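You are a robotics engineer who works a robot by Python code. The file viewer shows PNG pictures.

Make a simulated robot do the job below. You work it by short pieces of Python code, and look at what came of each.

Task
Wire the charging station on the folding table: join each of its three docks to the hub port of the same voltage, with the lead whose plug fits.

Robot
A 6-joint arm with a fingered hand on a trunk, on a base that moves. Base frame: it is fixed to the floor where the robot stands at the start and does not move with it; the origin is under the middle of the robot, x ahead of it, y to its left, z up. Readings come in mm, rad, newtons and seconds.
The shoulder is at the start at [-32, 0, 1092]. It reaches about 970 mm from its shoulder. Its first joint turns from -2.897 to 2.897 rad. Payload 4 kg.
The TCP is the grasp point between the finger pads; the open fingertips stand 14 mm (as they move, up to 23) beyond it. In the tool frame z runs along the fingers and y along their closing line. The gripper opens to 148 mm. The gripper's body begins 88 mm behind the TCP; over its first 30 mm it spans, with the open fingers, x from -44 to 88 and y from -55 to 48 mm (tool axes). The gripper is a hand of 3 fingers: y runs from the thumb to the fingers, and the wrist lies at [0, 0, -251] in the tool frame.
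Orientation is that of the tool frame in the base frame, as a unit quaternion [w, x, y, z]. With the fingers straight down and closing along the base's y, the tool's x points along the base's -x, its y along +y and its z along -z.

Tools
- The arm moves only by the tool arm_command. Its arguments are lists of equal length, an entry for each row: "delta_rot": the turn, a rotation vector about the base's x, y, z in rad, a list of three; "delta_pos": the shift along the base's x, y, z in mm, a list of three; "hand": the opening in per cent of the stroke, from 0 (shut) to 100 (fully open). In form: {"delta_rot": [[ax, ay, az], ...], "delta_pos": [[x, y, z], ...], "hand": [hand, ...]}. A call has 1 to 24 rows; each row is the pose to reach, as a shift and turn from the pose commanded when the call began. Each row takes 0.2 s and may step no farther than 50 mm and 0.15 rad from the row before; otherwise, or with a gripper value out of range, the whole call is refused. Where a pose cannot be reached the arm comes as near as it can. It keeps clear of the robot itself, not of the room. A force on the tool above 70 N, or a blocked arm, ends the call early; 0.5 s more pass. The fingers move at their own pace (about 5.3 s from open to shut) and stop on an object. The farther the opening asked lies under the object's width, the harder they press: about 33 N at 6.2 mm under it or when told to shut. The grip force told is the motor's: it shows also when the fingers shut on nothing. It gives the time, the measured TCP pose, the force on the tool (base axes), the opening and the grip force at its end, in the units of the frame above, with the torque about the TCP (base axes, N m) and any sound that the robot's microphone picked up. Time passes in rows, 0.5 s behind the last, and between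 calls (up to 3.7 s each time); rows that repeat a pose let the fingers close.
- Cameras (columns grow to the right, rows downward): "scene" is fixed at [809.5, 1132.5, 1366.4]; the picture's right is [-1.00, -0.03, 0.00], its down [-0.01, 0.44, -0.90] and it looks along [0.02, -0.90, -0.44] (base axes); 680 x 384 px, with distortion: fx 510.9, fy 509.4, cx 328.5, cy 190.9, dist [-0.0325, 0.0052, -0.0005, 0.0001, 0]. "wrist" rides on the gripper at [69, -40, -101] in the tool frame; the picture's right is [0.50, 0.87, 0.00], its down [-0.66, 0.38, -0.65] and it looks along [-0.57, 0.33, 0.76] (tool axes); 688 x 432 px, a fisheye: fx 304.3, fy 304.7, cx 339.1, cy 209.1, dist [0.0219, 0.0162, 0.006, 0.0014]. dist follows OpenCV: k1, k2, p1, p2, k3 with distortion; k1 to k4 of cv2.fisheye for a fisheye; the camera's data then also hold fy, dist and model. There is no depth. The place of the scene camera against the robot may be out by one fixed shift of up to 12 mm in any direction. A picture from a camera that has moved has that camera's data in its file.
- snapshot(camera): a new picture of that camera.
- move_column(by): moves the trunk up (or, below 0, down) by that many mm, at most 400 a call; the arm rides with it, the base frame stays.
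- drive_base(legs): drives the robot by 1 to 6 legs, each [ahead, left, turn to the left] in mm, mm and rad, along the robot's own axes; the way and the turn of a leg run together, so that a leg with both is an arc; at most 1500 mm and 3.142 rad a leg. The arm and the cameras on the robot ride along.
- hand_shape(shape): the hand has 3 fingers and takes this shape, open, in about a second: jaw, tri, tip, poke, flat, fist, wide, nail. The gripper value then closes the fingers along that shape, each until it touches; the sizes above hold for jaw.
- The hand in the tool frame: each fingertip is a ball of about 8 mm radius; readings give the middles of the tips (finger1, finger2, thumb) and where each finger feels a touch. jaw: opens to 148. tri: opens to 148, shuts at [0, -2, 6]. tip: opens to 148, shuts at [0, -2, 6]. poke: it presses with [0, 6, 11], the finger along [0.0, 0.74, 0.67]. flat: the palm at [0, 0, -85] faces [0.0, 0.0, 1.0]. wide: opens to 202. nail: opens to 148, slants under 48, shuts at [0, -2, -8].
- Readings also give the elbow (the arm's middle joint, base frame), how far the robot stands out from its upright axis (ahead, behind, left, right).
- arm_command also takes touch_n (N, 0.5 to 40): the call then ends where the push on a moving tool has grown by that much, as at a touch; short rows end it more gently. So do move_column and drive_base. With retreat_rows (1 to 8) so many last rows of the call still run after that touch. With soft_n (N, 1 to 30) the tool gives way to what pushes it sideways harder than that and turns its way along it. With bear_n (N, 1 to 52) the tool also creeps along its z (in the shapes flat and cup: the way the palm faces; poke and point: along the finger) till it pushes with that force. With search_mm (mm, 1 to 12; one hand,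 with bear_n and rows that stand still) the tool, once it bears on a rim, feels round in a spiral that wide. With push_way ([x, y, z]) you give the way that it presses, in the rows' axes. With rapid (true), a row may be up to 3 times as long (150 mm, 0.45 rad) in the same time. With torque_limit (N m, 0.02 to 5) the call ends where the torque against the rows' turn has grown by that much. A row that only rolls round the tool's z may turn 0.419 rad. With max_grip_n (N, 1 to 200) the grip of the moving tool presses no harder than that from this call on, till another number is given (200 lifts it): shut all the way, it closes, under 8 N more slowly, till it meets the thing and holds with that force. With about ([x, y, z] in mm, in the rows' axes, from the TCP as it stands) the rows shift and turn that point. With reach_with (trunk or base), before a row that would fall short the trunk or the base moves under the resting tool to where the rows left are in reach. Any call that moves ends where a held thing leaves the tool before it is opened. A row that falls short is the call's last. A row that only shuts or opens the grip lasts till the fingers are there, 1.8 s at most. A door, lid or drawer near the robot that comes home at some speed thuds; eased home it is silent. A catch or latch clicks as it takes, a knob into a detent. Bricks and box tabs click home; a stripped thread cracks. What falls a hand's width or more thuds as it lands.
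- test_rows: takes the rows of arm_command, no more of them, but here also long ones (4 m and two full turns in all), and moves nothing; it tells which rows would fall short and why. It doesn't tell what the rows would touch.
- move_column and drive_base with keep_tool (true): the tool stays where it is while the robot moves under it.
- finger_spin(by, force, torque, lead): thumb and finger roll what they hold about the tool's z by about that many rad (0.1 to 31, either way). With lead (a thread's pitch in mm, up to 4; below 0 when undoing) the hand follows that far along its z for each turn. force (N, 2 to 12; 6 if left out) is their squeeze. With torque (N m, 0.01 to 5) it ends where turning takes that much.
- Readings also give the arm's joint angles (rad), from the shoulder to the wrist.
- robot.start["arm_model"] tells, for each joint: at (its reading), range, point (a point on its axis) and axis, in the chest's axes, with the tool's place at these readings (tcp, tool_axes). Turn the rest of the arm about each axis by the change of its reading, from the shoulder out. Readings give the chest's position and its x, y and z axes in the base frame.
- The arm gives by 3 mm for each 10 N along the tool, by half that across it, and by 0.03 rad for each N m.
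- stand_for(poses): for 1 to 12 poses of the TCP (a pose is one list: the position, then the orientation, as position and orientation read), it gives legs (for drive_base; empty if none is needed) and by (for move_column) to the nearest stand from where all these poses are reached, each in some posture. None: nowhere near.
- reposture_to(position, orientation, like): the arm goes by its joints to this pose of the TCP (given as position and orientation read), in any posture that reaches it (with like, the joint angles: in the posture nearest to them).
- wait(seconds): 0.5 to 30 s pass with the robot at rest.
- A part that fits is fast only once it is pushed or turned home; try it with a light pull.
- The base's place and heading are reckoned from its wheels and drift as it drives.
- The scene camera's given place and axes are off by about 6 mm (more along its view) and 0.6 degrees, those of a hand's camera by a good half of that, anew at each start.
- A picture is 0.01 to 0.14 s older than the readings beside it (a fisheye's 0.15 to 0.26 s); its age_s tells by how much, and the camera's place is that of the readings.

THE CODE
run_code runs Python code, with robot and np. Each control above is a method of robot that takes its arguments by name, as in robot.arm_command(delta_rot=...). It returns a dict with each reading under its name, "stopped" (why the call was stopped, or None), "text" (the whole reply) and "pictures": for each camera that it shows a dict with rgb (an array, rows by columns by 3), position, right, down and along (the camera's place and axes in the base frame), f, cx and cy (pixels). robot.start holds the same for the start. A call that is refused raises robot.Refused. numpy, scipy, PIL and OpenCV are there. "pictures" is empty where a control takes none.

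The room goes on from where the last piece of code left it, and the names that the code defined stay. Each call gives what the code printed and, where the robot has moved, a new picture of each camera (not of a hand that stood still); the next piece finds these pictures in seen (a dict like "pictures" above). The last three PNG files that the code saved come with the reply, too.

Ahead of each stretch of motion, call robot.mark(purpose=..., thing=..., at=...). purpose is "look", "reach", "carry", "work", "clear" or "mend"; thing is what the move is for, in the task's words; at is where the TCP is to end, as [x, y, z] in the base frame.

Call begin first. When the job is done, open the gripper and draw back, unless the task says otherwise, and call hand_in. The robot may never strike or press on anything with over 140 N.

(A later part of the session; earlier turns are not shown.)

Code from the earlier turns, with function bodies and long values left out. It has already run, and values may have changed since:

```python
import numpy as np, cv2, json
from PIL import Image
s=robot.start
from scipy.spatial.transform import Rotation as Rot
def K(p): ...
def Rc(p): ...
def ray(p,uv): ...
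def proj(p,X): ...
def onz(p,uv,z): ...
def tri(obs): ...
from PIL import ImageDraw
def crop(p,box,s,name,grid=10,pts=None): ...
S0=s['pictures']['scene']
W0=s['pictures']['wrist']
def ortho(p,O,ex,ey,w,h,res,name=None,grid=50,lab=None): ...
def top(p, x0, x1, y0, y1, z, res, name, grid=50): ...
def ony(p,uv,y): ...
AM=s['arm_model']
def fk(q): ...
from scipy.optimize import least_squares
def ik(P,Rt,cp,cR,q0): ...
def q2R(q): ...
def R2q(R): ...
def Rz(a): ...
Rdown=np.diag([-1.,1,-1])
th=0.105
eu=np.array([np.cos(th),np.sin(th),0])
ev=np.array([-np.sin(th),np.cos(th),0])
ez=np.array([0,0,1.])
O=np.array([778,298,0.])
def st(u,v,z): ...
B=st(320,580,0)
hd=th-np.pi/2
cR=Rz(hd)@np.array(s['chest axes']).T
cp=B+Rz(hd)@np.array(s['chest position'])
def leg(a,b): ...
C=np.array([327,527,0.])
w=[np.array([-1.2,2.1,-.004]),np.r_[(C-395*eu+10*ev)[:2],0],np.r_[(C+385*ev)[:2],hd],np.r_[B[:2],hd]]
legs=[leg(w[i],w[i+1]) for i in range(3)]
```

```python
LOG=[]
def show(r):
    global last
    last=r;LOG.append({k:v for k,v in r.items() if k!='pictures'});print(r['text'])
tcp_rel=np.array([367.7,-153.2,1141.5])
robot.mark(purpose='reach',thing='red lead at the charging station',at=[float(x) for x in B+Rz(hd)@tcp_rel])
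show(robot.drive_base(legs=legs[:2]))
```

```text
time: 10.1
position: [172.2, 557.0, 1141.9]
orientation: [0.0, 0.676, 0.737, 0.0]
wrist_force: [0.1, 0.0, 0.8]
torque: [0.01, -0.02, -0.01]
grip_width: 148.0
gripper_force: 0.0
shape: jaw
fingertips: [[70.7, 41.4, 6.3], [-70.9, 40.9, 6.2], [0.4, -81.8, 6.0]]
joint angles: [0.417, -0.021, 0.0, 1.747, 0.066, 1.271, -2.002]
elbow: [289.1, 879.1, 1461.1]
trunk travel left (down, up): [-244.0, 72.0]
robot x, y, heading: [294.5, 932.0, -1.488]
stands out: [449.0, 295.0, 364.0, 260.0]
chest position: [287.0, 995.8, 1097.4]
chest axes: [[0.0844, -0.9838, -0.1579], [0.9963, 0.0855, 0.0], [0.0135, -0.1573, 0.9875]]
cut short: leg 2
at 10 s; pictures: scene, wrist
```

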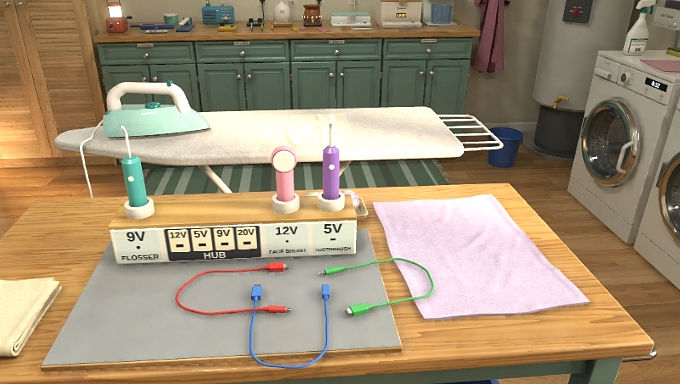

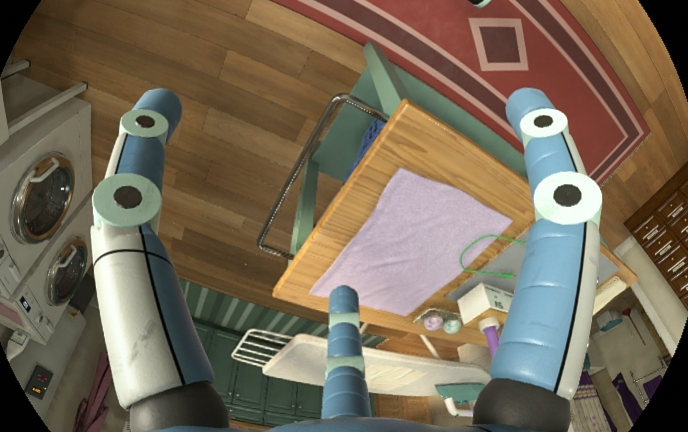

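```python
print({k:v for k,v in last.items() if k in('stopped','cut short')})
W1=seen['wrist']
top(W1,-300,2300,0,1600,0,2,'a.png',100)
top(W1,100,1700,-200,800,812,1.2,'b.png',100)
crop(W1,(380,0,688,300),4,'c.png',20)
```

```text
{'stopped': None, 'cut short': 'leg 2'}
at 10 s; pictures: a.png, b.png, c.png
```

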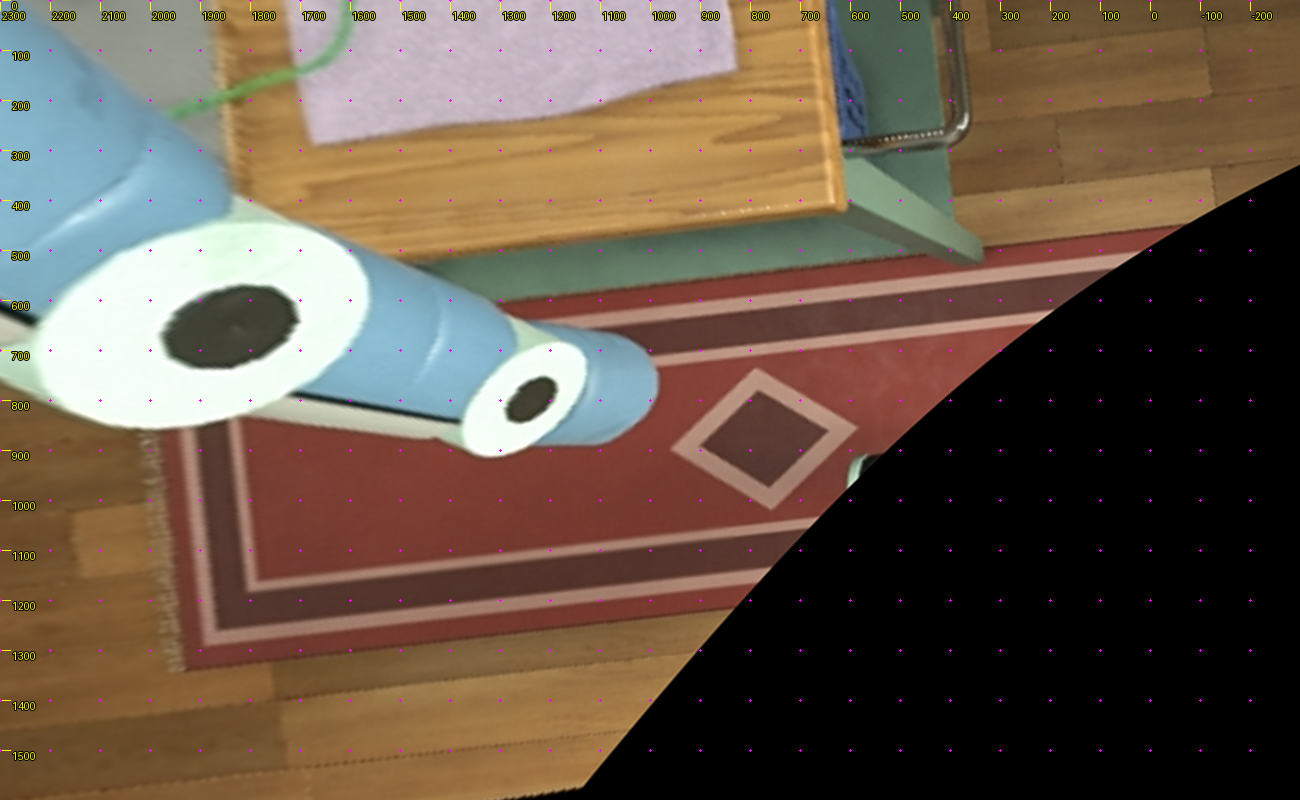

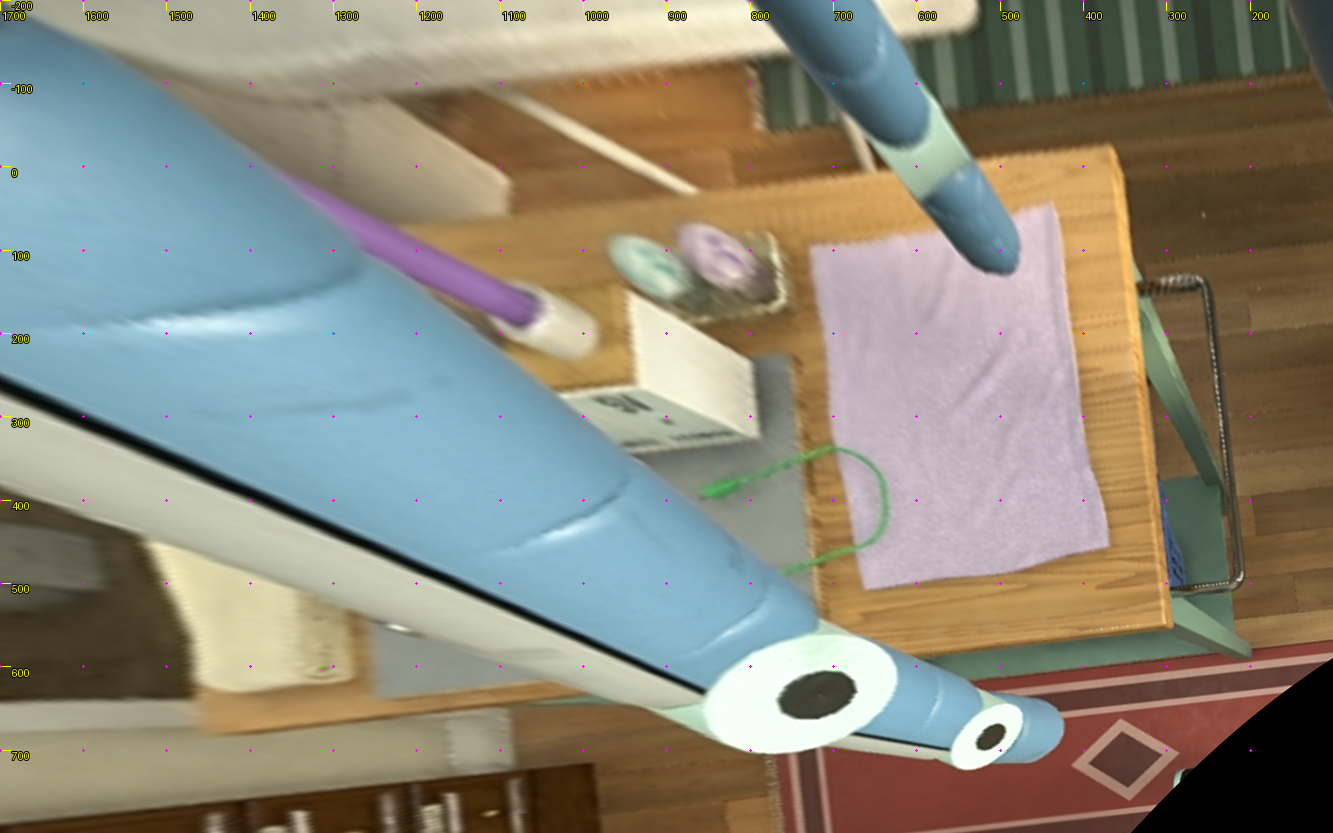

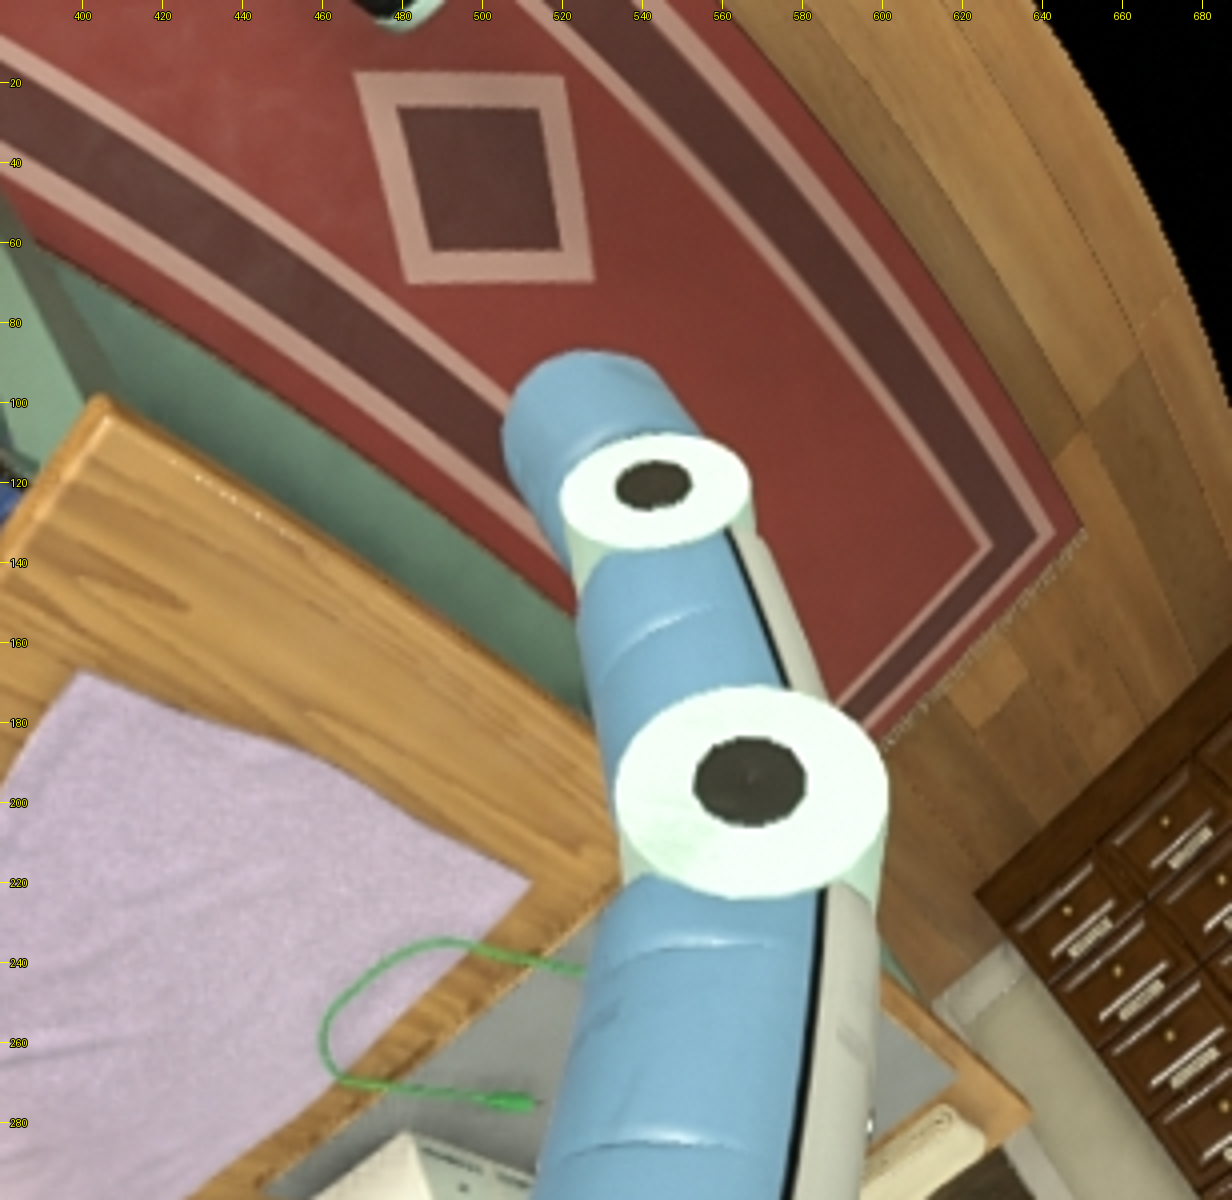

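```python
B=st(325,612,0)
L=leg(np.array(last['robot x, y, heading']),np.r_[B[:2],hd]);print(L)
robot.mark(purpose='reach',thing='red lead at the charging station',at=[float(x) for x in B+Rz(hd)@tcp_rel])
show(robot.drive_base(legs=[L]))
```

```text
[60.97112821531769, 740.1270854049537, 0.022203673205103414]
time: 17.1
position: [938.4, 566.8, 1141.2]
orientation: [0.0, 0.664, 0.748, 0.0]
wrist_force: [-0.1, -0.3, -0.7]
torque: [-0.02, -0.05, 0.02]
grip_width: 148.0
gripper_force: 0.0
shape: jaw
fingertips: [[70.7, 41.4, 6.3], [-70.9, 40.9, 6.2], [0.4, -81.8, 6.0]]
joint angles: [0.417, -0.021, 0.0, 1.747, 0.066, 1.271, -2.002]
elbow: [1044.2, 891.7, 1456.8]
trunk travel left (down, up): [-244.0, 72.0]
robot x, y, heading: [1045.9, 952.1, -1.456]
stands out: [449.0, 295.0, 364.0, 260.0]
chest position: [1040.3, 1010.2, 1097.1]
chest axes: [[0.115, -0.9807, -0.1579], [0.9932, 0.1164, 0.0003], [0.018, -0.1569, 0.9875]]
at 17 s; pictures: scene, wrist
```

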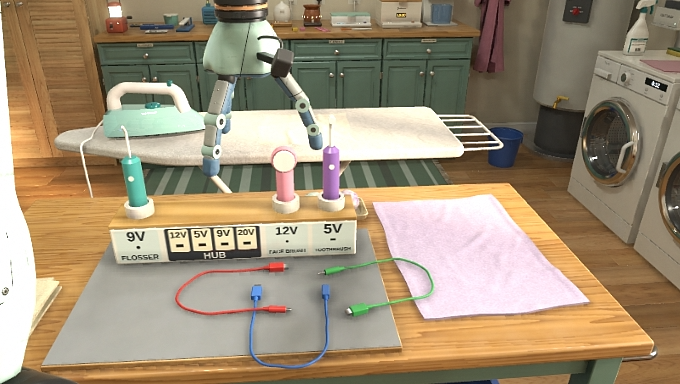

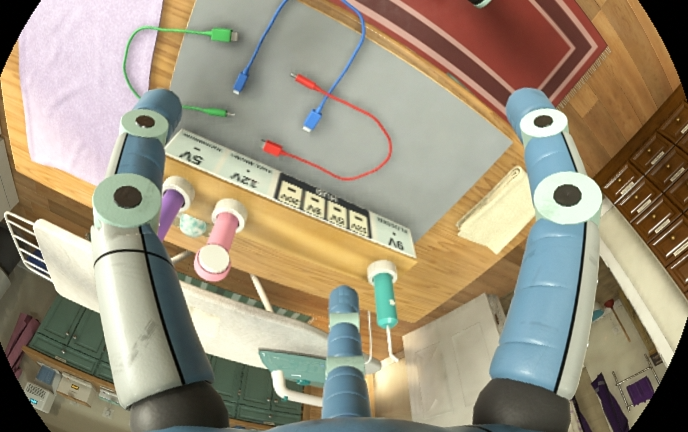

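```python
W2=seen['wrist'];S2=seen['scene'];R2=last
crop(W2,(160,10,400,200),6,'a.png',10)
crop(W2,(150,110,440,280),5,'b.png',10)
crop(S2,(180,0,350,190),6,'c.png',10,pts=proj(S2,[np.array(last['position'])+q2R(last['orientation'])@f for f in np.array(last['fingertips'])]))
```

```text
at 17 s; pictures: a.png, b.png, c.png
```

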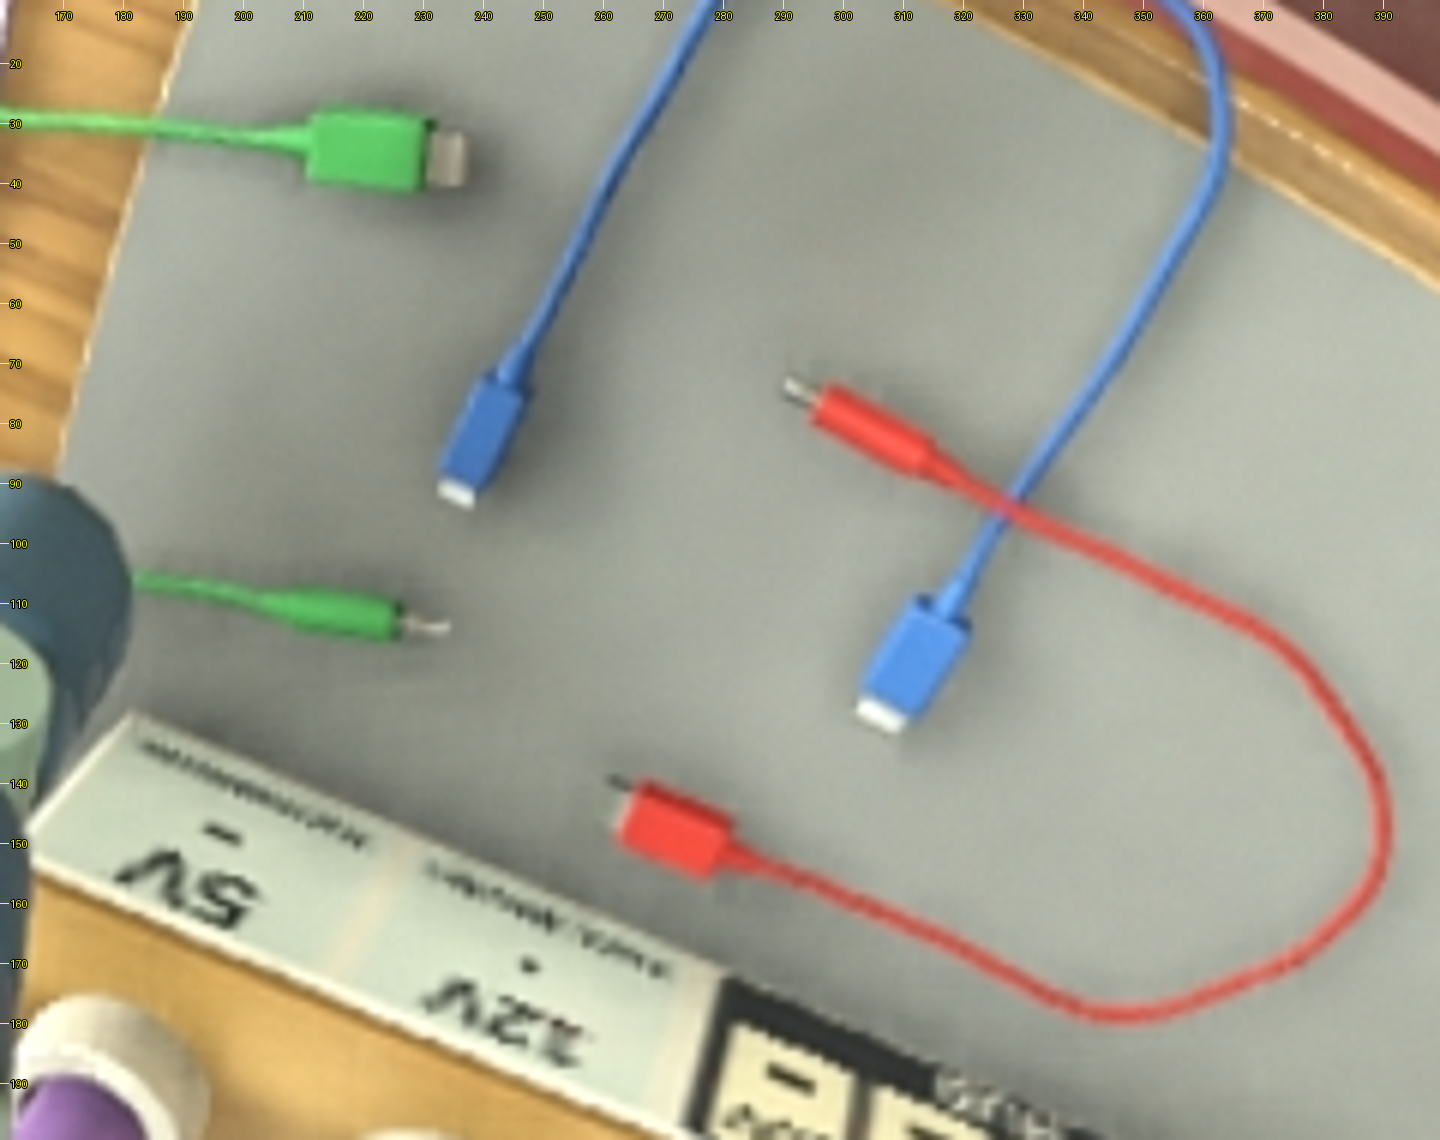

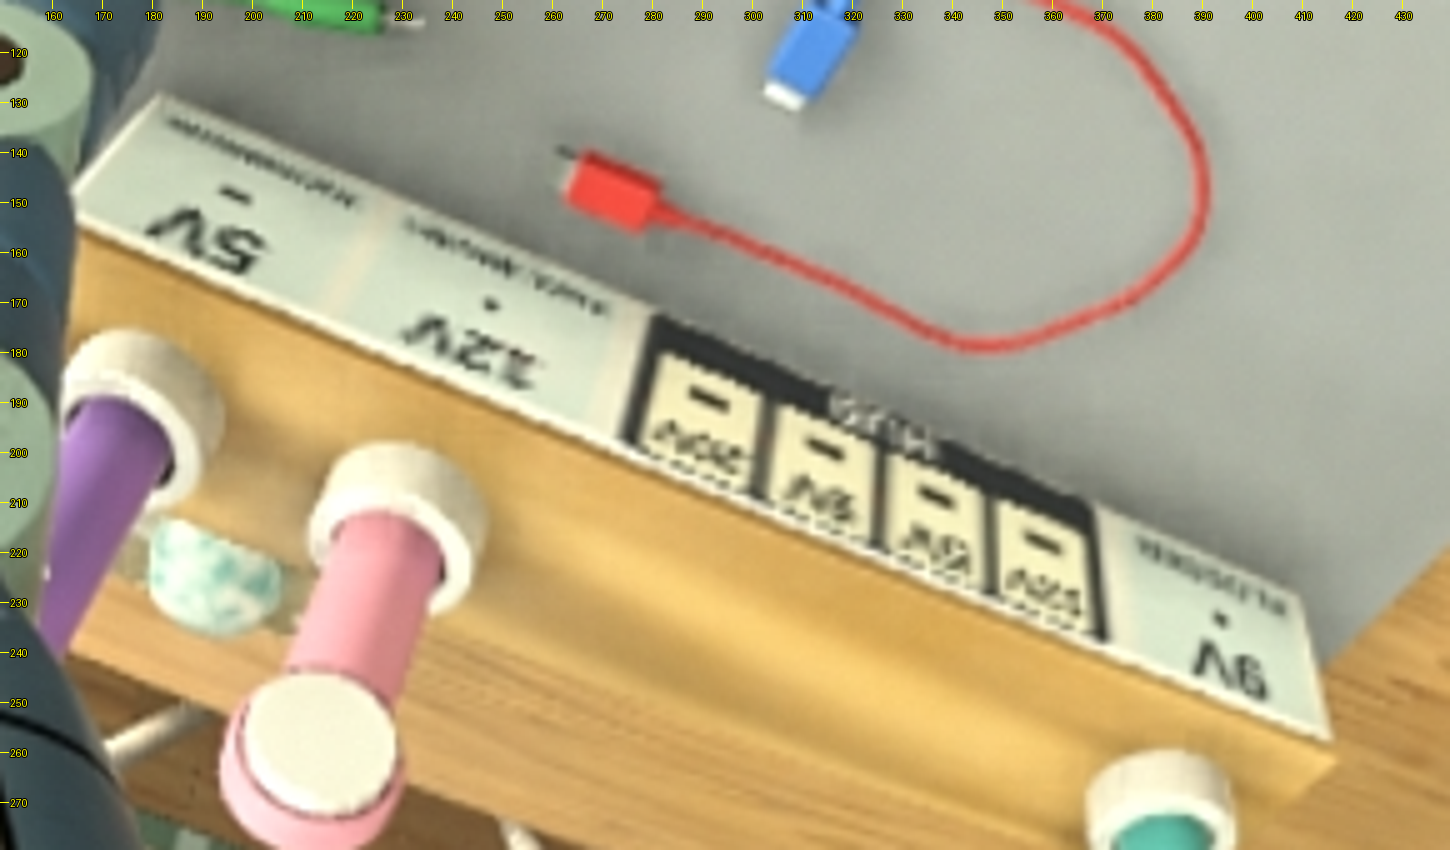

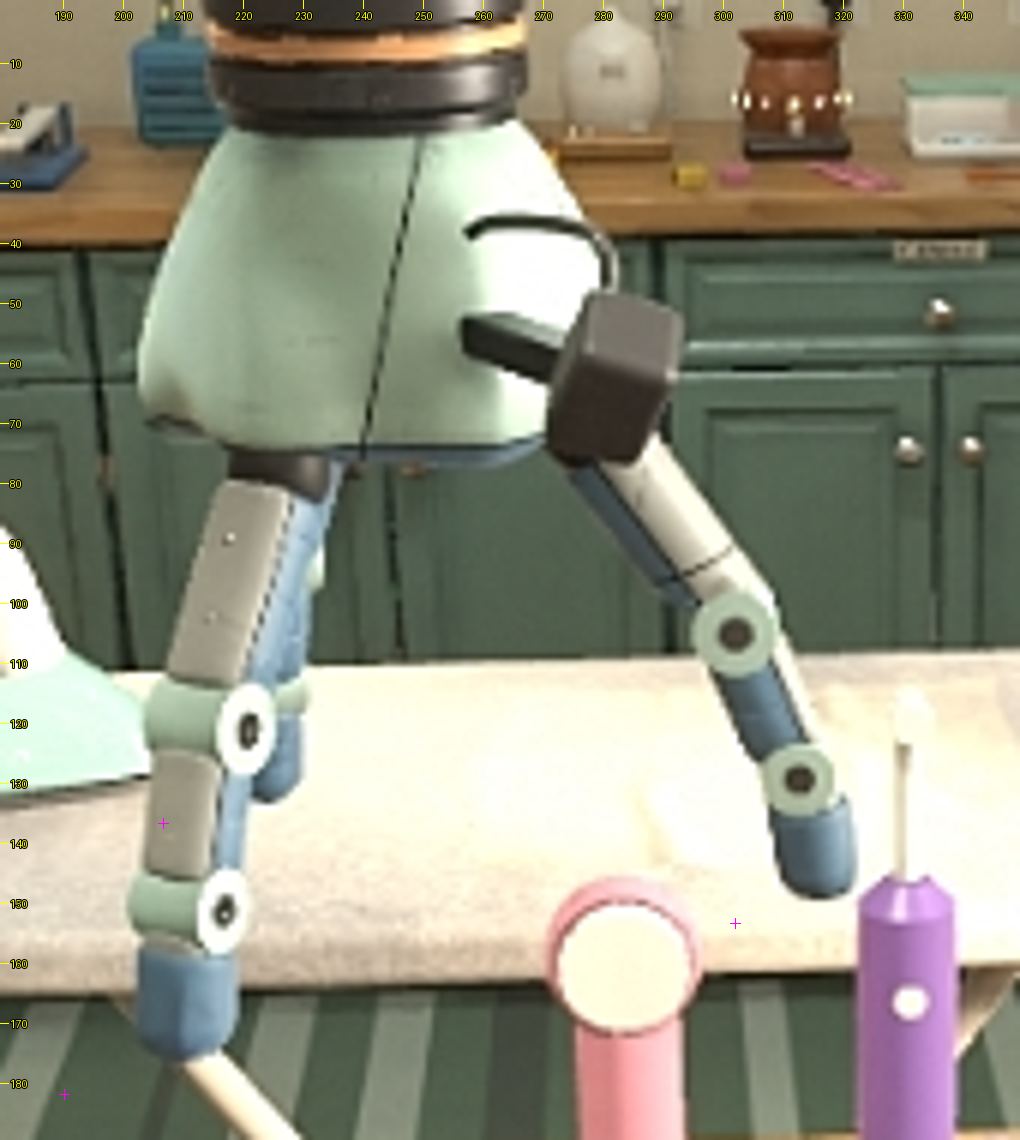

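```python
def blob(p,uv,r=4,ry=None):
    g=p['rgb'].astype(float).mean(2);ry=ry or r
    for it in range(2):
        u,v=int(round(uv[0])),int(round(uv[1]));P=g[v-ry:v+ry+1,u-r:u+r+1]
        bg=np.median(np.r_[P[0],P[-1],P[:,0],P[:,-1]]);w=np.clip(bg-P-0.15*(bg-P.min()),0,None)
        yy,xx=np.mgrid[v-ry:v+ry+1,u-r:u+r+1];uv=((w*xx).sum()/w.sum(),(w*yy).sum()/w.sum())
    return np.array(uv),float(((bg-P)/bg).sum())
sS={'d9':(138,247),'h12':(179.5,245),'h5':(202,244.3),'h9':(224.3,243.3),'h20':(246.7,242.4),'d12':(286.7,240.8),'d5':(332.5,238.8)}
sW={'d9':(393.7,233.3),'h12':(358,218),'h5':(336.7,209),'h9':(314.3,199),'h20':(291.3,189),'d12':(247.6,170.3),'d5':(196.5,148.3)}
OBS=[] # (name, picture, uv, sigma)
for k in sS:
    a=blob(S0,sS[k],6,3);b=blob(W2,sW[k],5,3);print(k,a,b);OBS+=[(k,S0,a[0],.25),(k,W2,b[0],.3)]
for k,a,b in [('botR',(354.8,253),(181.5,128)),('topL',(109.3,228.5),(416,258)),('botL',(117,263.5),(409.5,228.5)),('redBtip',(291,309),(290.3,73)),('grBtip',(317.3,273.2),(234.3,114))]:
    OBS+=[(k,S0,a,.9),(k,W2,b,.9)]
def tips(r): return np.array([np.array(r['position'])+q2R(r['orientation'])@f for f in np.array(r['fingertips'])])
KN=[(tips(R2)[0],(210.5,167.3),.8),(tips(R2)[1],(223.3,126.7),.8),(tips(R2)[2],(315.5,142.3),.8)]
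EXTRA=[]
CAL=np.zeros(12);PTS={}
def cal(p,c=None):
    c=CAL if c is None else c
    q=dict(p);R=Rc(p)
    U,_,Vt=np.linalg.svd(R);R=U@Vt
    if p['model']=='fisheye': q['position']=p['position']+R@c[6:9];R=R@Rot.from_rotvec(c[9:12]).as_matrix()
    else: q['position']=p['position']+c[:3];R=Rot.from_rotvec(c[3:6]).as_matrix()@R
    q['right'],q['down'],q['along']=R.T;return q
def BA(verbose=True):
    global CAL,PTS
    names=sorted({o[0] for o in OBS});pics={id(o[1]):o[1] for o in OBS}
    x0=np.r_[CAL,np.concatenate([PTS[n] if n in PTS else tri([(cal(o[1]),o[2]) for o in OBS if o[0]==n])[0] for n in names])]
    def f(x):
        c=x[:12];P={n:x[12+3*i:15+3*i] for i,n in enumerate(names)};cp={i:cal(p,c) for i,p in pics.items()}
        r=[(proj(cp[id(p)],P[n])[0]-uv)/sg for n,p,uv,sg in OBS]
        cs=cal(S0,c);r+=[(proj(cs,X)[0]-uv)/sg for X,uv,sg in KN]
        r.append(c/np.array([50,50,8,.01,.01,.04,2.5,2.5,3,.006,.006,.006]))
        for e in EXTRA: r.append(np.atleast_1d(e(P,c)))
        return np.concatenate(r)
    r=least_squares(f,x0,x_scale=np.r_[1,1,1,.002,.002,.002,1,1,1,.002,.002,.002,np.ones(len(x0)-12)],loss='soft_l1')
    CAL=r.x[:12];PTS={n:r.x[12+3*i:15+3*i] for i,n in enumerate(names)}
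    sd=np.sqrt(np.diag(np.linalg.inv(r.jac.T@r.jac)))
    if verbose:
        print('cal',CAL[:3],CAL[3:6]*1e3,CAL[6:9],CAL[9:]*1e3,'sd',sd[6:9],sd[9:12]*1e3,'rms',np.sqrt((r.fun**2).mean()))
        for i,n in enumerate(names): print(n,PTS[n],sd[12+3*i:15+3*i])
        print('big',[(OBS[i][0],i,r.fun[2*i:2*i+2]*OBS[i][3]) for i in range(len(OBS)) if np.abs(r.fun[2*i:2*i+2]).max()>2.5])
    return r
SK=['d5','d12','h20','h9','h5','h12','d9']
def line_c(P,c):
    a,b=P['d5'],P['d9'];d=(b-a)/np.linalg.norm(b-a);n=np.cross(ez,d)
    return np.r_[[(P[k]-a)@n/.3 for k in SK[1:-1]],(a[2]-b[2])/1.]
EXTRA.append(line_c)
r=BA()
print([round(float(np.linalg.norm(PTS[k]-PTS['d5'])),1) for k in SK])
top(cal(W2),700,1300,280,660,826,0.42,'a.png')
```

```text
d9 (array([137.88, 246.95]), 7.5060060060060065) (array([393.98, 233.2 ]), 4.003909304143868)
h12 (array([179.38, 245.22]), 17.825072886297374) (array([358.35, 217.91]), 11.787786259541988)
h5 (array([201.9 , 244.28]), 17.156748911465893) (array([336.95, 208.88]), 13.648244958924579)
h9 (array([224.24, 243.47]), 16.78197674418605) (array([315.09, 199.09]), 13.029208301306683)
h20 (array([246.58, 242.58]), 16.834310850439884) (array([291.26, 189.36]), 14.548872180451134)
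d12 (array([286.69, 240.83]), 4.290854572713635) (array([247.74, 170.5 ]), 3.986603624901497)
d5 (array([332.49, 238.84]), 7.648011782032394) (array([196.61, 148.53]), 8.302857142857148)
cal [ 8.69 35.24 -2.64] [-2.52  1.89 10.08] [ 0.33 -1.27  1.62] [ 3.6  -0.04  1.68] sd [2.14 2.51 3.03] [5.85 4.98 5.48] rms 0.24034425921657218
botL [1243.71  385.57  823.03] [7.24 7.71 7.51]
botR [797.84 330.75 822.99] [3.18 8.32 7.64]
d12 [926.55 346.86 857.59] [2.74 6.86 5.86]
d5 [840.36 336.21 857.64] [2.61 7.05 5.85]
d9 [1199.59  380.63  857.72] [5.76 6.65 5.87]
grBtip [865.51 401.9  824.09] [2.69 6.83 7.03]
h12 [1124.24  371.32  857.75] [4.71 6.65 5.87]
h20 [1000.91  356.02  857.61] [3.29 6.75 5.86]
h5 [1083.05  366.2   857.82] [4.19 6.67 5.86]
h9 [1042.33  361.23  857.44] [3.72 6.7  5.86]
redBtip [903.42 501.15 821.2 ] [2.5  5.28 6.4 ]
topL [1244.01  384.74  898.12] [6.88 7.34 6.08]
big []
[0.0, 86.9, 161.8, 203.5, 244.5, 286.0, 362.0]
at 17 s; pictures: a.png
```

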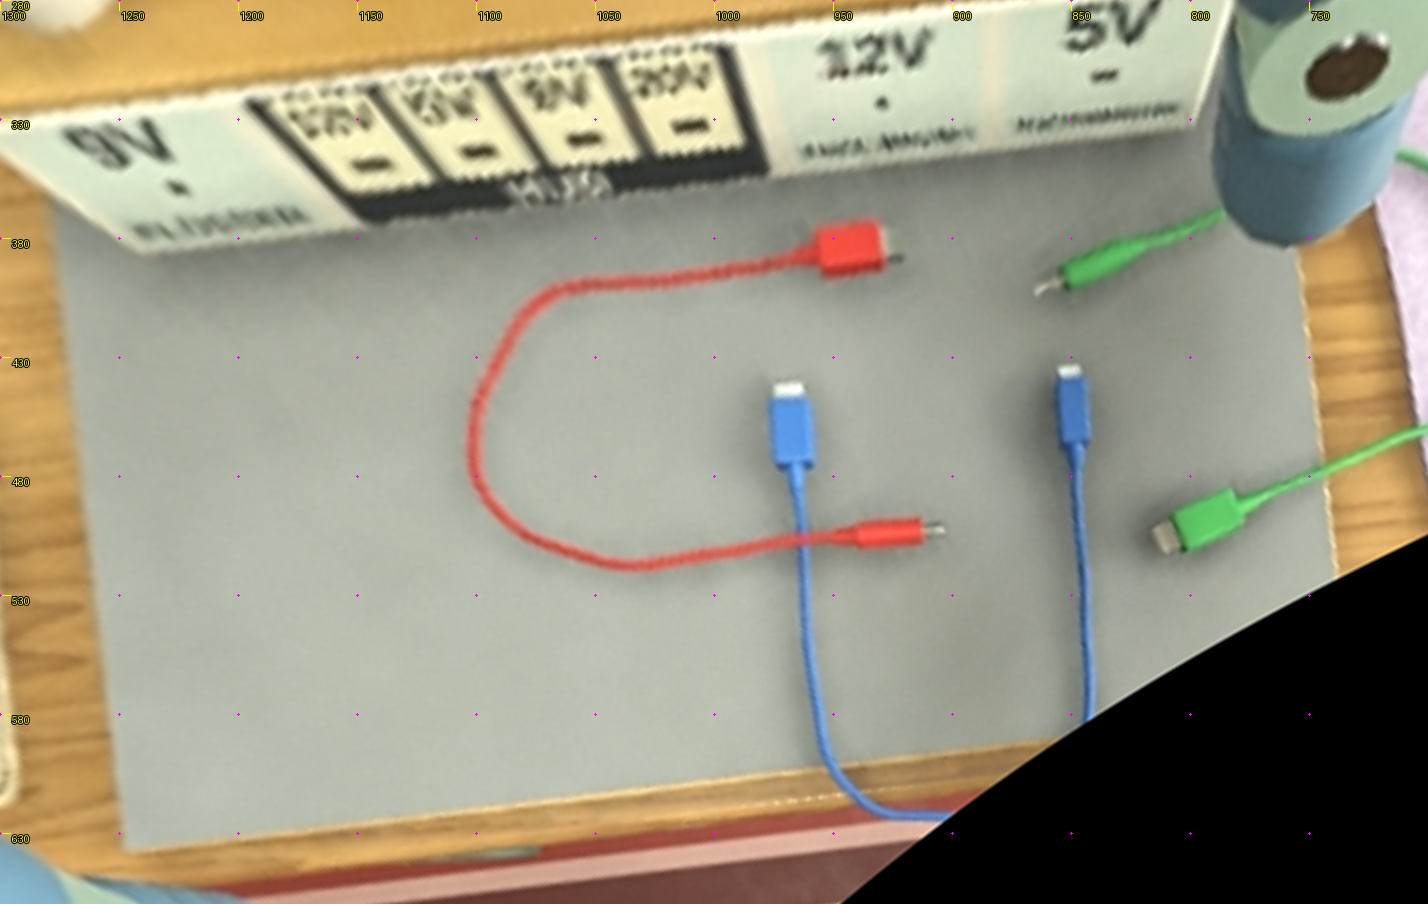

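```python
def setframe():
    global eu,ev,O,th
    d=PTS['d9']-PTS['d5'];th=np.arctan2(d[1],d[0]);eu=np.array([np.cos(th),np.sin(th),0]);ev=np.cross(ez,eu)
    O=PTS['d5']*[1,1,0]-43*eu
def uvz(P): return np.array([(P-O)@eu,(P-O)@ev,P[2]])
setframe();print(th,O)
def RD(yaw,al,top='thumb'):
    a=np.array([np.cos(yaw),np.sin(yaw),0]);al=np.radians(al)
    z=a*np.sin(al)-ez*np.cos(al);y=-(a*np.cos(al)+ez*np.sin(al));R=np.array([np.cross(y,z),y,z]).T
    return R if top=='thumb' else R@Rz(-2*np.pi/3)
def chest(r=None):
    r=r or last;return np.array(r['chest position']),np.array(r['chest axes']).T
cp,cR=chest()
print('robot',uvz(np.r_[last['robot x, y, heading'][:2],0]))
for n,P in dict(redA=[942,385,826],redB=[926,504,826],blueA=[967,460,826],blueC=[849,452,826],grA=[793,498,826],grB=[840,392,826]).items(): print(n,uvz(np.array(P,float)))
ins=th-np.pi/2
for top_ in('thumb','f1'):
  o=0 if top_=='thumb' else -2.1
  for n,P,yaw,q0 in [('hover',[976,510,930],np.radians(183),[0,.8,0,1.8,1.3,-1.1,0+o]),('hover2',[976,510,930],np.radians(183),[0,.8,0,1.8,-1.3,-1.1,0+o]),('redB',[930,504,835],np.radians(183),[0,.8,0,1.8,1.3,-1.1,0+o]),('redA',[950,400,835],np.radians(205),[0,.8,0,1.8,1.3,-1.1,0+o]),
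    ('d9',st(405,20,865),ins,[0,.8,0,1.8,0,-1,0+o]),('h5',st(287,20,865),ins,[0,.8,0,1.8,0,-1,0+o]),('d5',st(43,20,865),ins,[0,.8,0,1.8,0,-1,0+o]),('blueA',[967,465,835],np.radians(-87),[0,.8,0,1.8,0,-1,0+o]),('blueC',[849,457,835],np.radians(-87),[0,.8,0,1.8,0,-1,0+o]),('grA',[790,497,835],np.radians(23),[0.8,1,0,1,-1.3,-1.8,1+o]),('grB',[835,390,835],np.radians(23),[0.8,1,0,1,-1.3,-1.8,1+o])]:
    print(top_,n,*ik(P,RD(yaw,63,top_),cp,cR,q0))
```

```text
0.12303614712020715 [797.68 330.93   0.  ]
robot [322.57 586.01   0.  ]
redA [149.86  35.95 826.  ]
redB [148.59 156.01 826.  ]
blueA [183.88 107.31 826.  ]
blueC [ 65.79 113.86 826.  ]
grA [ 15.85 166.38 826.  ]
grB [ 49.49  55.41 826.  ]
thumb hover [-0.21  0.62  0.    1.88  2.01 -1.3   2.67] 2.84818145426226e-13
thumb hover2 [-0.21  0.62  0.    1.88 -1.13  1.3  -0.47] 7.626898698880813e-14
thumb redB [-0.11  0.83  0.    1.83  1.88 -1.19  2.81] 3.697148030488256e-13
thumb redA [-0.1   0.86 -0.    1.76  1.54 -1.07  2.72] 1.4964019570349573e-12
thumb d9 [-0.21  0.67 -0.    2.19  0.24 -0.99  3.07] 3.0700657037190353e-13
thumb h5 [ 0.09  0.67  0.    2.22 -0.11 -1.    3.17] 5.992241168050579e-13
thumb d5 [ 0.62  0.78 -0.    1.91 -0.79 -0.91  3.48] 7.136857611035625e-13
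thumb blueA [ 0.39  0.75 -0.    2.38 -0.33 -1.25 -3.13] 1.800642368297777e-13
thumb blueC [ 0.68  0.78 -0.    2.21 -0.66 -1.14 -3.04] 2.799411309040553e-13
thumb grA [ 0.78  1.54 -0.    0.21 -2.47 -2.21  3.74] 19.415371089352462
thumb grB [ 0.67  1.51 -0.    0.21 -2.36 -2.07  3.88] 69.25498513173527
f1 hover [-0.21  0.62  0.    1.88  2.01 -1.3   0.57] 1.7933817270949093e-11
f1 hover2 [-0.21  0.62  0.    1.88 -1.13  1.3  -2.57] 2.4129265597264634e-13
f1 redB [-0.11  0.83  0.    1.83  1.88 -1.19  0.71] 1.0968928094201886e-11
f1 redA [-0.1   0.86  0.    1.76  1.54 -1.07  0.63] 2.32529636794156e-12
f1 d9 [-0.21  0.67  0.    2.19  0.24 -0.99 -5.3 ] 2.3626214808759046e-13
f1 h5 [ 0.09  0.67  0.    2.22 -0.11 -1.   -5.21] 6.610840447035841e-13
f1 d5 [ 0.62  0.78 -0.    1.91 -0.79 -0.91 -4.9 ] 1.2543894837240053e-12
f1 blueA [ 0.39  0.75 -0.    2.38 -0.33 -1.25 -5.22] 2.839105829739962e-13
f1 blueC [ 0.68  0.78  0.    2.21 -0.66 -1.14 -5.13] 5.330210474035918e-13
f1 grA [ 0.78  1.54  0.    0.21 -2.47 -2.21  1.64] 19.40291293768626
f1 grB [ 0.67  1.51 -0.    0.21 -2.36 -2.07  1.79] 69.23866327756367
at 17 s; pictures: none, as the robot has not moved
```

```python
def fkw(q,r=None):
    cp,cR=chest(r);p,R,pts=fk(q);return cp+cR@p,cR@R,cp+pts@cR.T
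Ph=np.array([985,520,935.]);Rh=RD(np.radians(183),63,'f1')
q1,_=ik(Ph,Rh,cp,cR,[-0.21,0.62,0,1.88,2.01,-1.3,0.57]);q0=np.array(last['joint angles']);print(q1)
for t in np.linspace(0,1,11):
    p,R,pts=fkw(q0+(q1-q0)*t);print(round(t,1),uvz(p),'wrist',uvz(pts[5]),'tips v',[round(uvz(p+R@f)[1]) for f in np.array(last['fingertips'])],'dev',np.linalg.norm(np.cross(p-last['position'],Ph-last['position']))/np.linalg.norm(Ph-last['position']))
for k,a,b in [('facebrush',(284.5,160.5),(213.5,258.5)),('flosser tip',(124,126),(394,365))]:
    X,e=tri([(cal(S0),a),(cal(W2),b)]);print(k,uvz(X),e)
```

```text
[-0.23  0.6  -0.    1.9   2.03 -1.31  0.58]
0.0 [ 168.24  218.3  1141.93] wrist [ 168.36  218.25 1392.61] tips v [289, 147, 219] dev 1.267150195438732
0.1 [ 206.97  135.98 1115.98] wrist [ 183.71  194.2  1358.69] tips v [189, 57, 157] dev 77.94713759858273
0.2 [ 239.2    63.68 1101.48] wrist [ 202.89  173.14 1324.05] tips v [92, -12, 104] dev 149.26686397767034
0.3 [ 258.37    4.79 1091.36] wrist [ 225.46  155.51 1288.93] tips v [4, -57, 56] dev 205.41895555354014
0.4 [ 262.37  -37.35 1078.5 ] wrist [ 250.92  141.67 1253.58] tips v [-67, -74, 15] dev 241.1317712213519
0.5 [ 253.29  -59.23 1058.08] wrist [ 278.72  131.91 1218.23] tips v [-110, -65, -18] dev 253.37221453170355
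0.6 [ 236.21  -57.84 1029.24] wrist [ 308.27  126.44 1183.11] tips v [-118, -31, -39] dev 241.14497567728182
0.7 [217.62 -31.7  995.4 ] wrist [ 338.99  125.41 1148.42] tips v [-87, 22, -42] dev 205.43053177482108
0.8 [203.81  17.88 963.31] wrist [ 370.24  128.84 1114.35] tips v [-22, 89, -21] dev 149.3909491252905
0.9 [199.87  86.08 940.93] wrist [ 401.41  136.71 1081.09] tips v [69, 161, 25] dev 78.48482229691714
1.0 [209.12 164.69 935.02] wrist [ 431.91  148.89 1048.79] tips v [168, 234, 93] dev 0.03768586529564581
facebrush [ 129.08  -38.1  1005.9 ] [0.8, 0.8]
flosser tip [ 405.14  -43.65 1082.16] [3.9, 3.9]
at 17 s; pictures: none, as the robot has not moved
```

```python
def devclear(P):
    u,v,z=uvz(P);c=[]
    for du,zt,r in((43,1095,15),(129,1035,28),(405,1088,15)): c.append(np.hypot(np.hypot(u-du,v+42),max(0,z-zt))-r)
    c.append(np.hypot(max(0,v),max(0,z-903)));c.append(z-822);return min(c)
for yaw in (215,235,255):
  for al in (50,63):
    for uu,vv,zz in((230,170,1000),(240,150,970),(260,130,1000)):
        Pm=st(uu,vv,zz);qm,e=ik(Pm,RD(np.radians(yaw),al,'f1'),cp,cR,[-0.1,0.3,0,2.2,1.2,-.8,0.7])
        c=[];dv=[]
        for t in np.linspace(0,1,21):
            p,R,pts=fkw(q0+(qm-q0)*t);c.append(min(devclear(p+R@f) for f in np.array(last['fingertips'])));dv.append(np.linalg.norm(np.cross(p-last['position'],Pm-last['position']))/np.linalg.norm(Pm-last['position']))
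        print(yaw,al,uu,vv,zz,qm,round(min(c)),round(max(dv)))
```

```text
215 50 230 170 1000 [-0.23  0.16  0.    2.28  1.76 -0.89  0.33] 43 184
215 50 240 150 970 [-0.24  0.27 -0.    2.23  1.72 -0.88  0.4 ] 28 177
215 50 260 130 1000 [-0.28  0.24  0.    2.14  1.84 -0.93  0.27] 38 176
215 63 230 170 1000 [-0.31  0.27  0.    2.33  1.57 -1.11  0.6 ] 30 172
215 63 240 150 970 [-0.31  0.38  0.    2.26  1.56 -1.11  0.65] 25 166
215 63 260 130 1000 [-0.35  0.35  0.    2.17  1.65 -1.14  0.52] 14 159
235 50 230 170 1000 [-0.13  0.05  0.    2.47  1.3  -0.66  0.43] 76 123
235 50 240 150 970 [-0.15  0.17  0.    2.42  1.24 -0.69  0.54] 67 114
235 50 260 130 1000 [-0.2   0.13  0.    2.33  1.44 -0.69  0.33] 39 117
235 63 230 170 1000 [-0.21  0.16 -0.    2.55  1.08 -0.98  0.76] 76 107
235 63 240 150 970 [-0.22  0.29 -0.    2.48  1.06 -1.01  0.82] 66 101
235 63 260 130 1000 [-0.28  0.23  0.    2.41  1.19 -0.97  0.66] 42 94
255 50 230 170 1000 [ 0.08 -0.03 -0.    2.57  0.51 -0.46  0.79] 110 40
255 50 240 150 970 [ 0.04  0.11  0.    2.53  0.5  -0.56  0.84] 96 39
255 50 260 130 1000 [-0.03  0.05  0.    2.46  0.76 -0.47  0.62] 98 43
255 63 230 170 1000 [ 0.04  0.1  -0.    2.68  0.39 -0.91  0.97] 91 47
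255 63 240 150 970 [-0.01  0.24 -0.    2.63  0.41 -0.99  0.99] 78 48
255 63 260 130 1000 [-0.08  0.15 -0.    2.56  0.55 -0.87  0.88] 81 37
at 17 s; pictures: none, as the robot has not moved
```

```python
fl=lambda a:[float(x) for x in a]
Pm=st(230,165,985);Rm=RD(np.radians(235),55,'f1');qm,e=ik(Pm,Rm,cp,cR,[-0.1,0.3,0,2.2,1.2,-.8,0.7]);print(qm)
robot.mark(purpose='reach',thing='red lead, round plug',at=[930.,504.,835.])
show(robot.reposture_to(position=fl(Pm),orientation=fl(R2q(Rm)),like=fl(qm)))
```

```text
[-0.16  0.14  0.    2.49  1.14 -0.79  0.64]
time: 20.2
position: [1004.6, 523.7, 984.9]
orientation: [-0.451, -0.599, 0.653, -0.103]
wrist_force: [0.5, -0.5, -0.3]
torque: [0.02, 0.02, -0.02]
grip_width: 148.0
gripper_force: 0.0
shape: jaw
fingertips: [[70.7, 41.4, 6.3], [-70.9, 40.9, 6.2], [0.4, -81.8, 6.0]]
joint angles: [-0.154, 0.133, 0.0, 2.501, 1.127, -0.789, 0.651]
elbow: [1075.0, 841.4, 1440.1]
trunk travel left (down, up): [-244.0, 72.0]
robot x, y, heading: [1046.1, 952.1, -1.456]
stands out: [469.0, 295.0, 364.0, 260.0]
chest position: [1040.8, 1010.3, 1097.1]
chest axes: [[0.1149, -0.9808, -0.1578], [0.9932, 0.1164, 0.0], [0.0184, -0.1568, 0.9875]]
at 20 s; pictures: scene, wrist
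```

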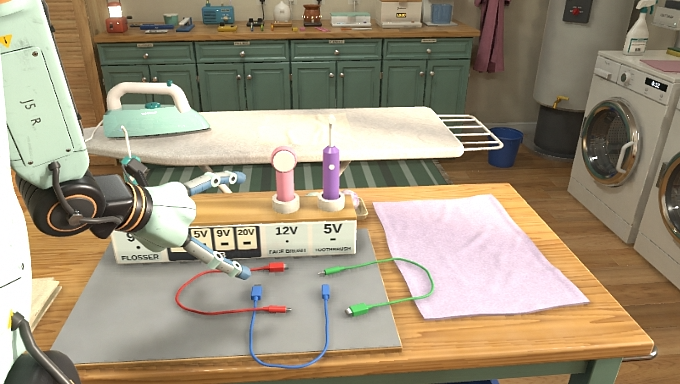

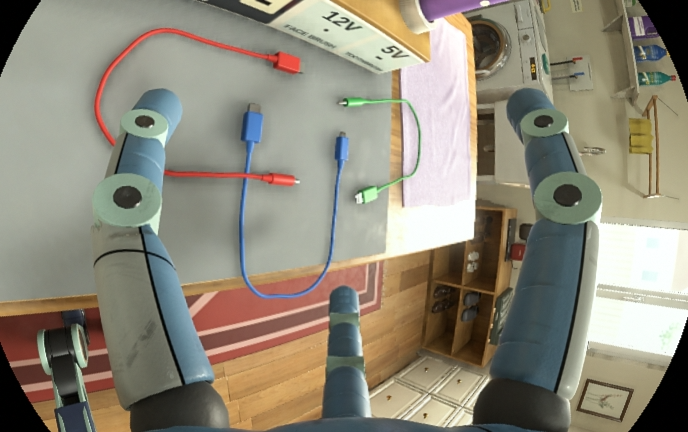

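```python
W3=seen['wrist'];S3=seen['scene'];R3=last
pp=proj(cal(W3),np.array(list(PTS.values())));print(dict(zip(PTS,pp.round(1).tolist())))
crop(W3,(230,0,440,130),7,'a.png',10,pts=pp)
crop(W3,(230,120,440,270),7,'b.png',10,pts=pp)
crop(S3,(150,160,410,360),6,'c.png',10,pts=proj(cal(S3),tips(R3)))
```

```text
{'botL': [-43.3, -45.5], 'botR': [377.2, 78.7], 'd12': [325.2, 35.9], 'd5': [377.9, 62.5], 'd9': [10.5, -65.3], 'grBtip': [337.5, 108.7], 'h12': [120.0, -38.6], 'h20': [263.0, 8.8], 'h5': [173.1, -23.1], 'h9': [220.3, -7.0], 'redBtip': [298.9, 186.6], 'topL': [-86.1, -138.2]}
at 20 s; pictures: a.png, b.png, c.png
```

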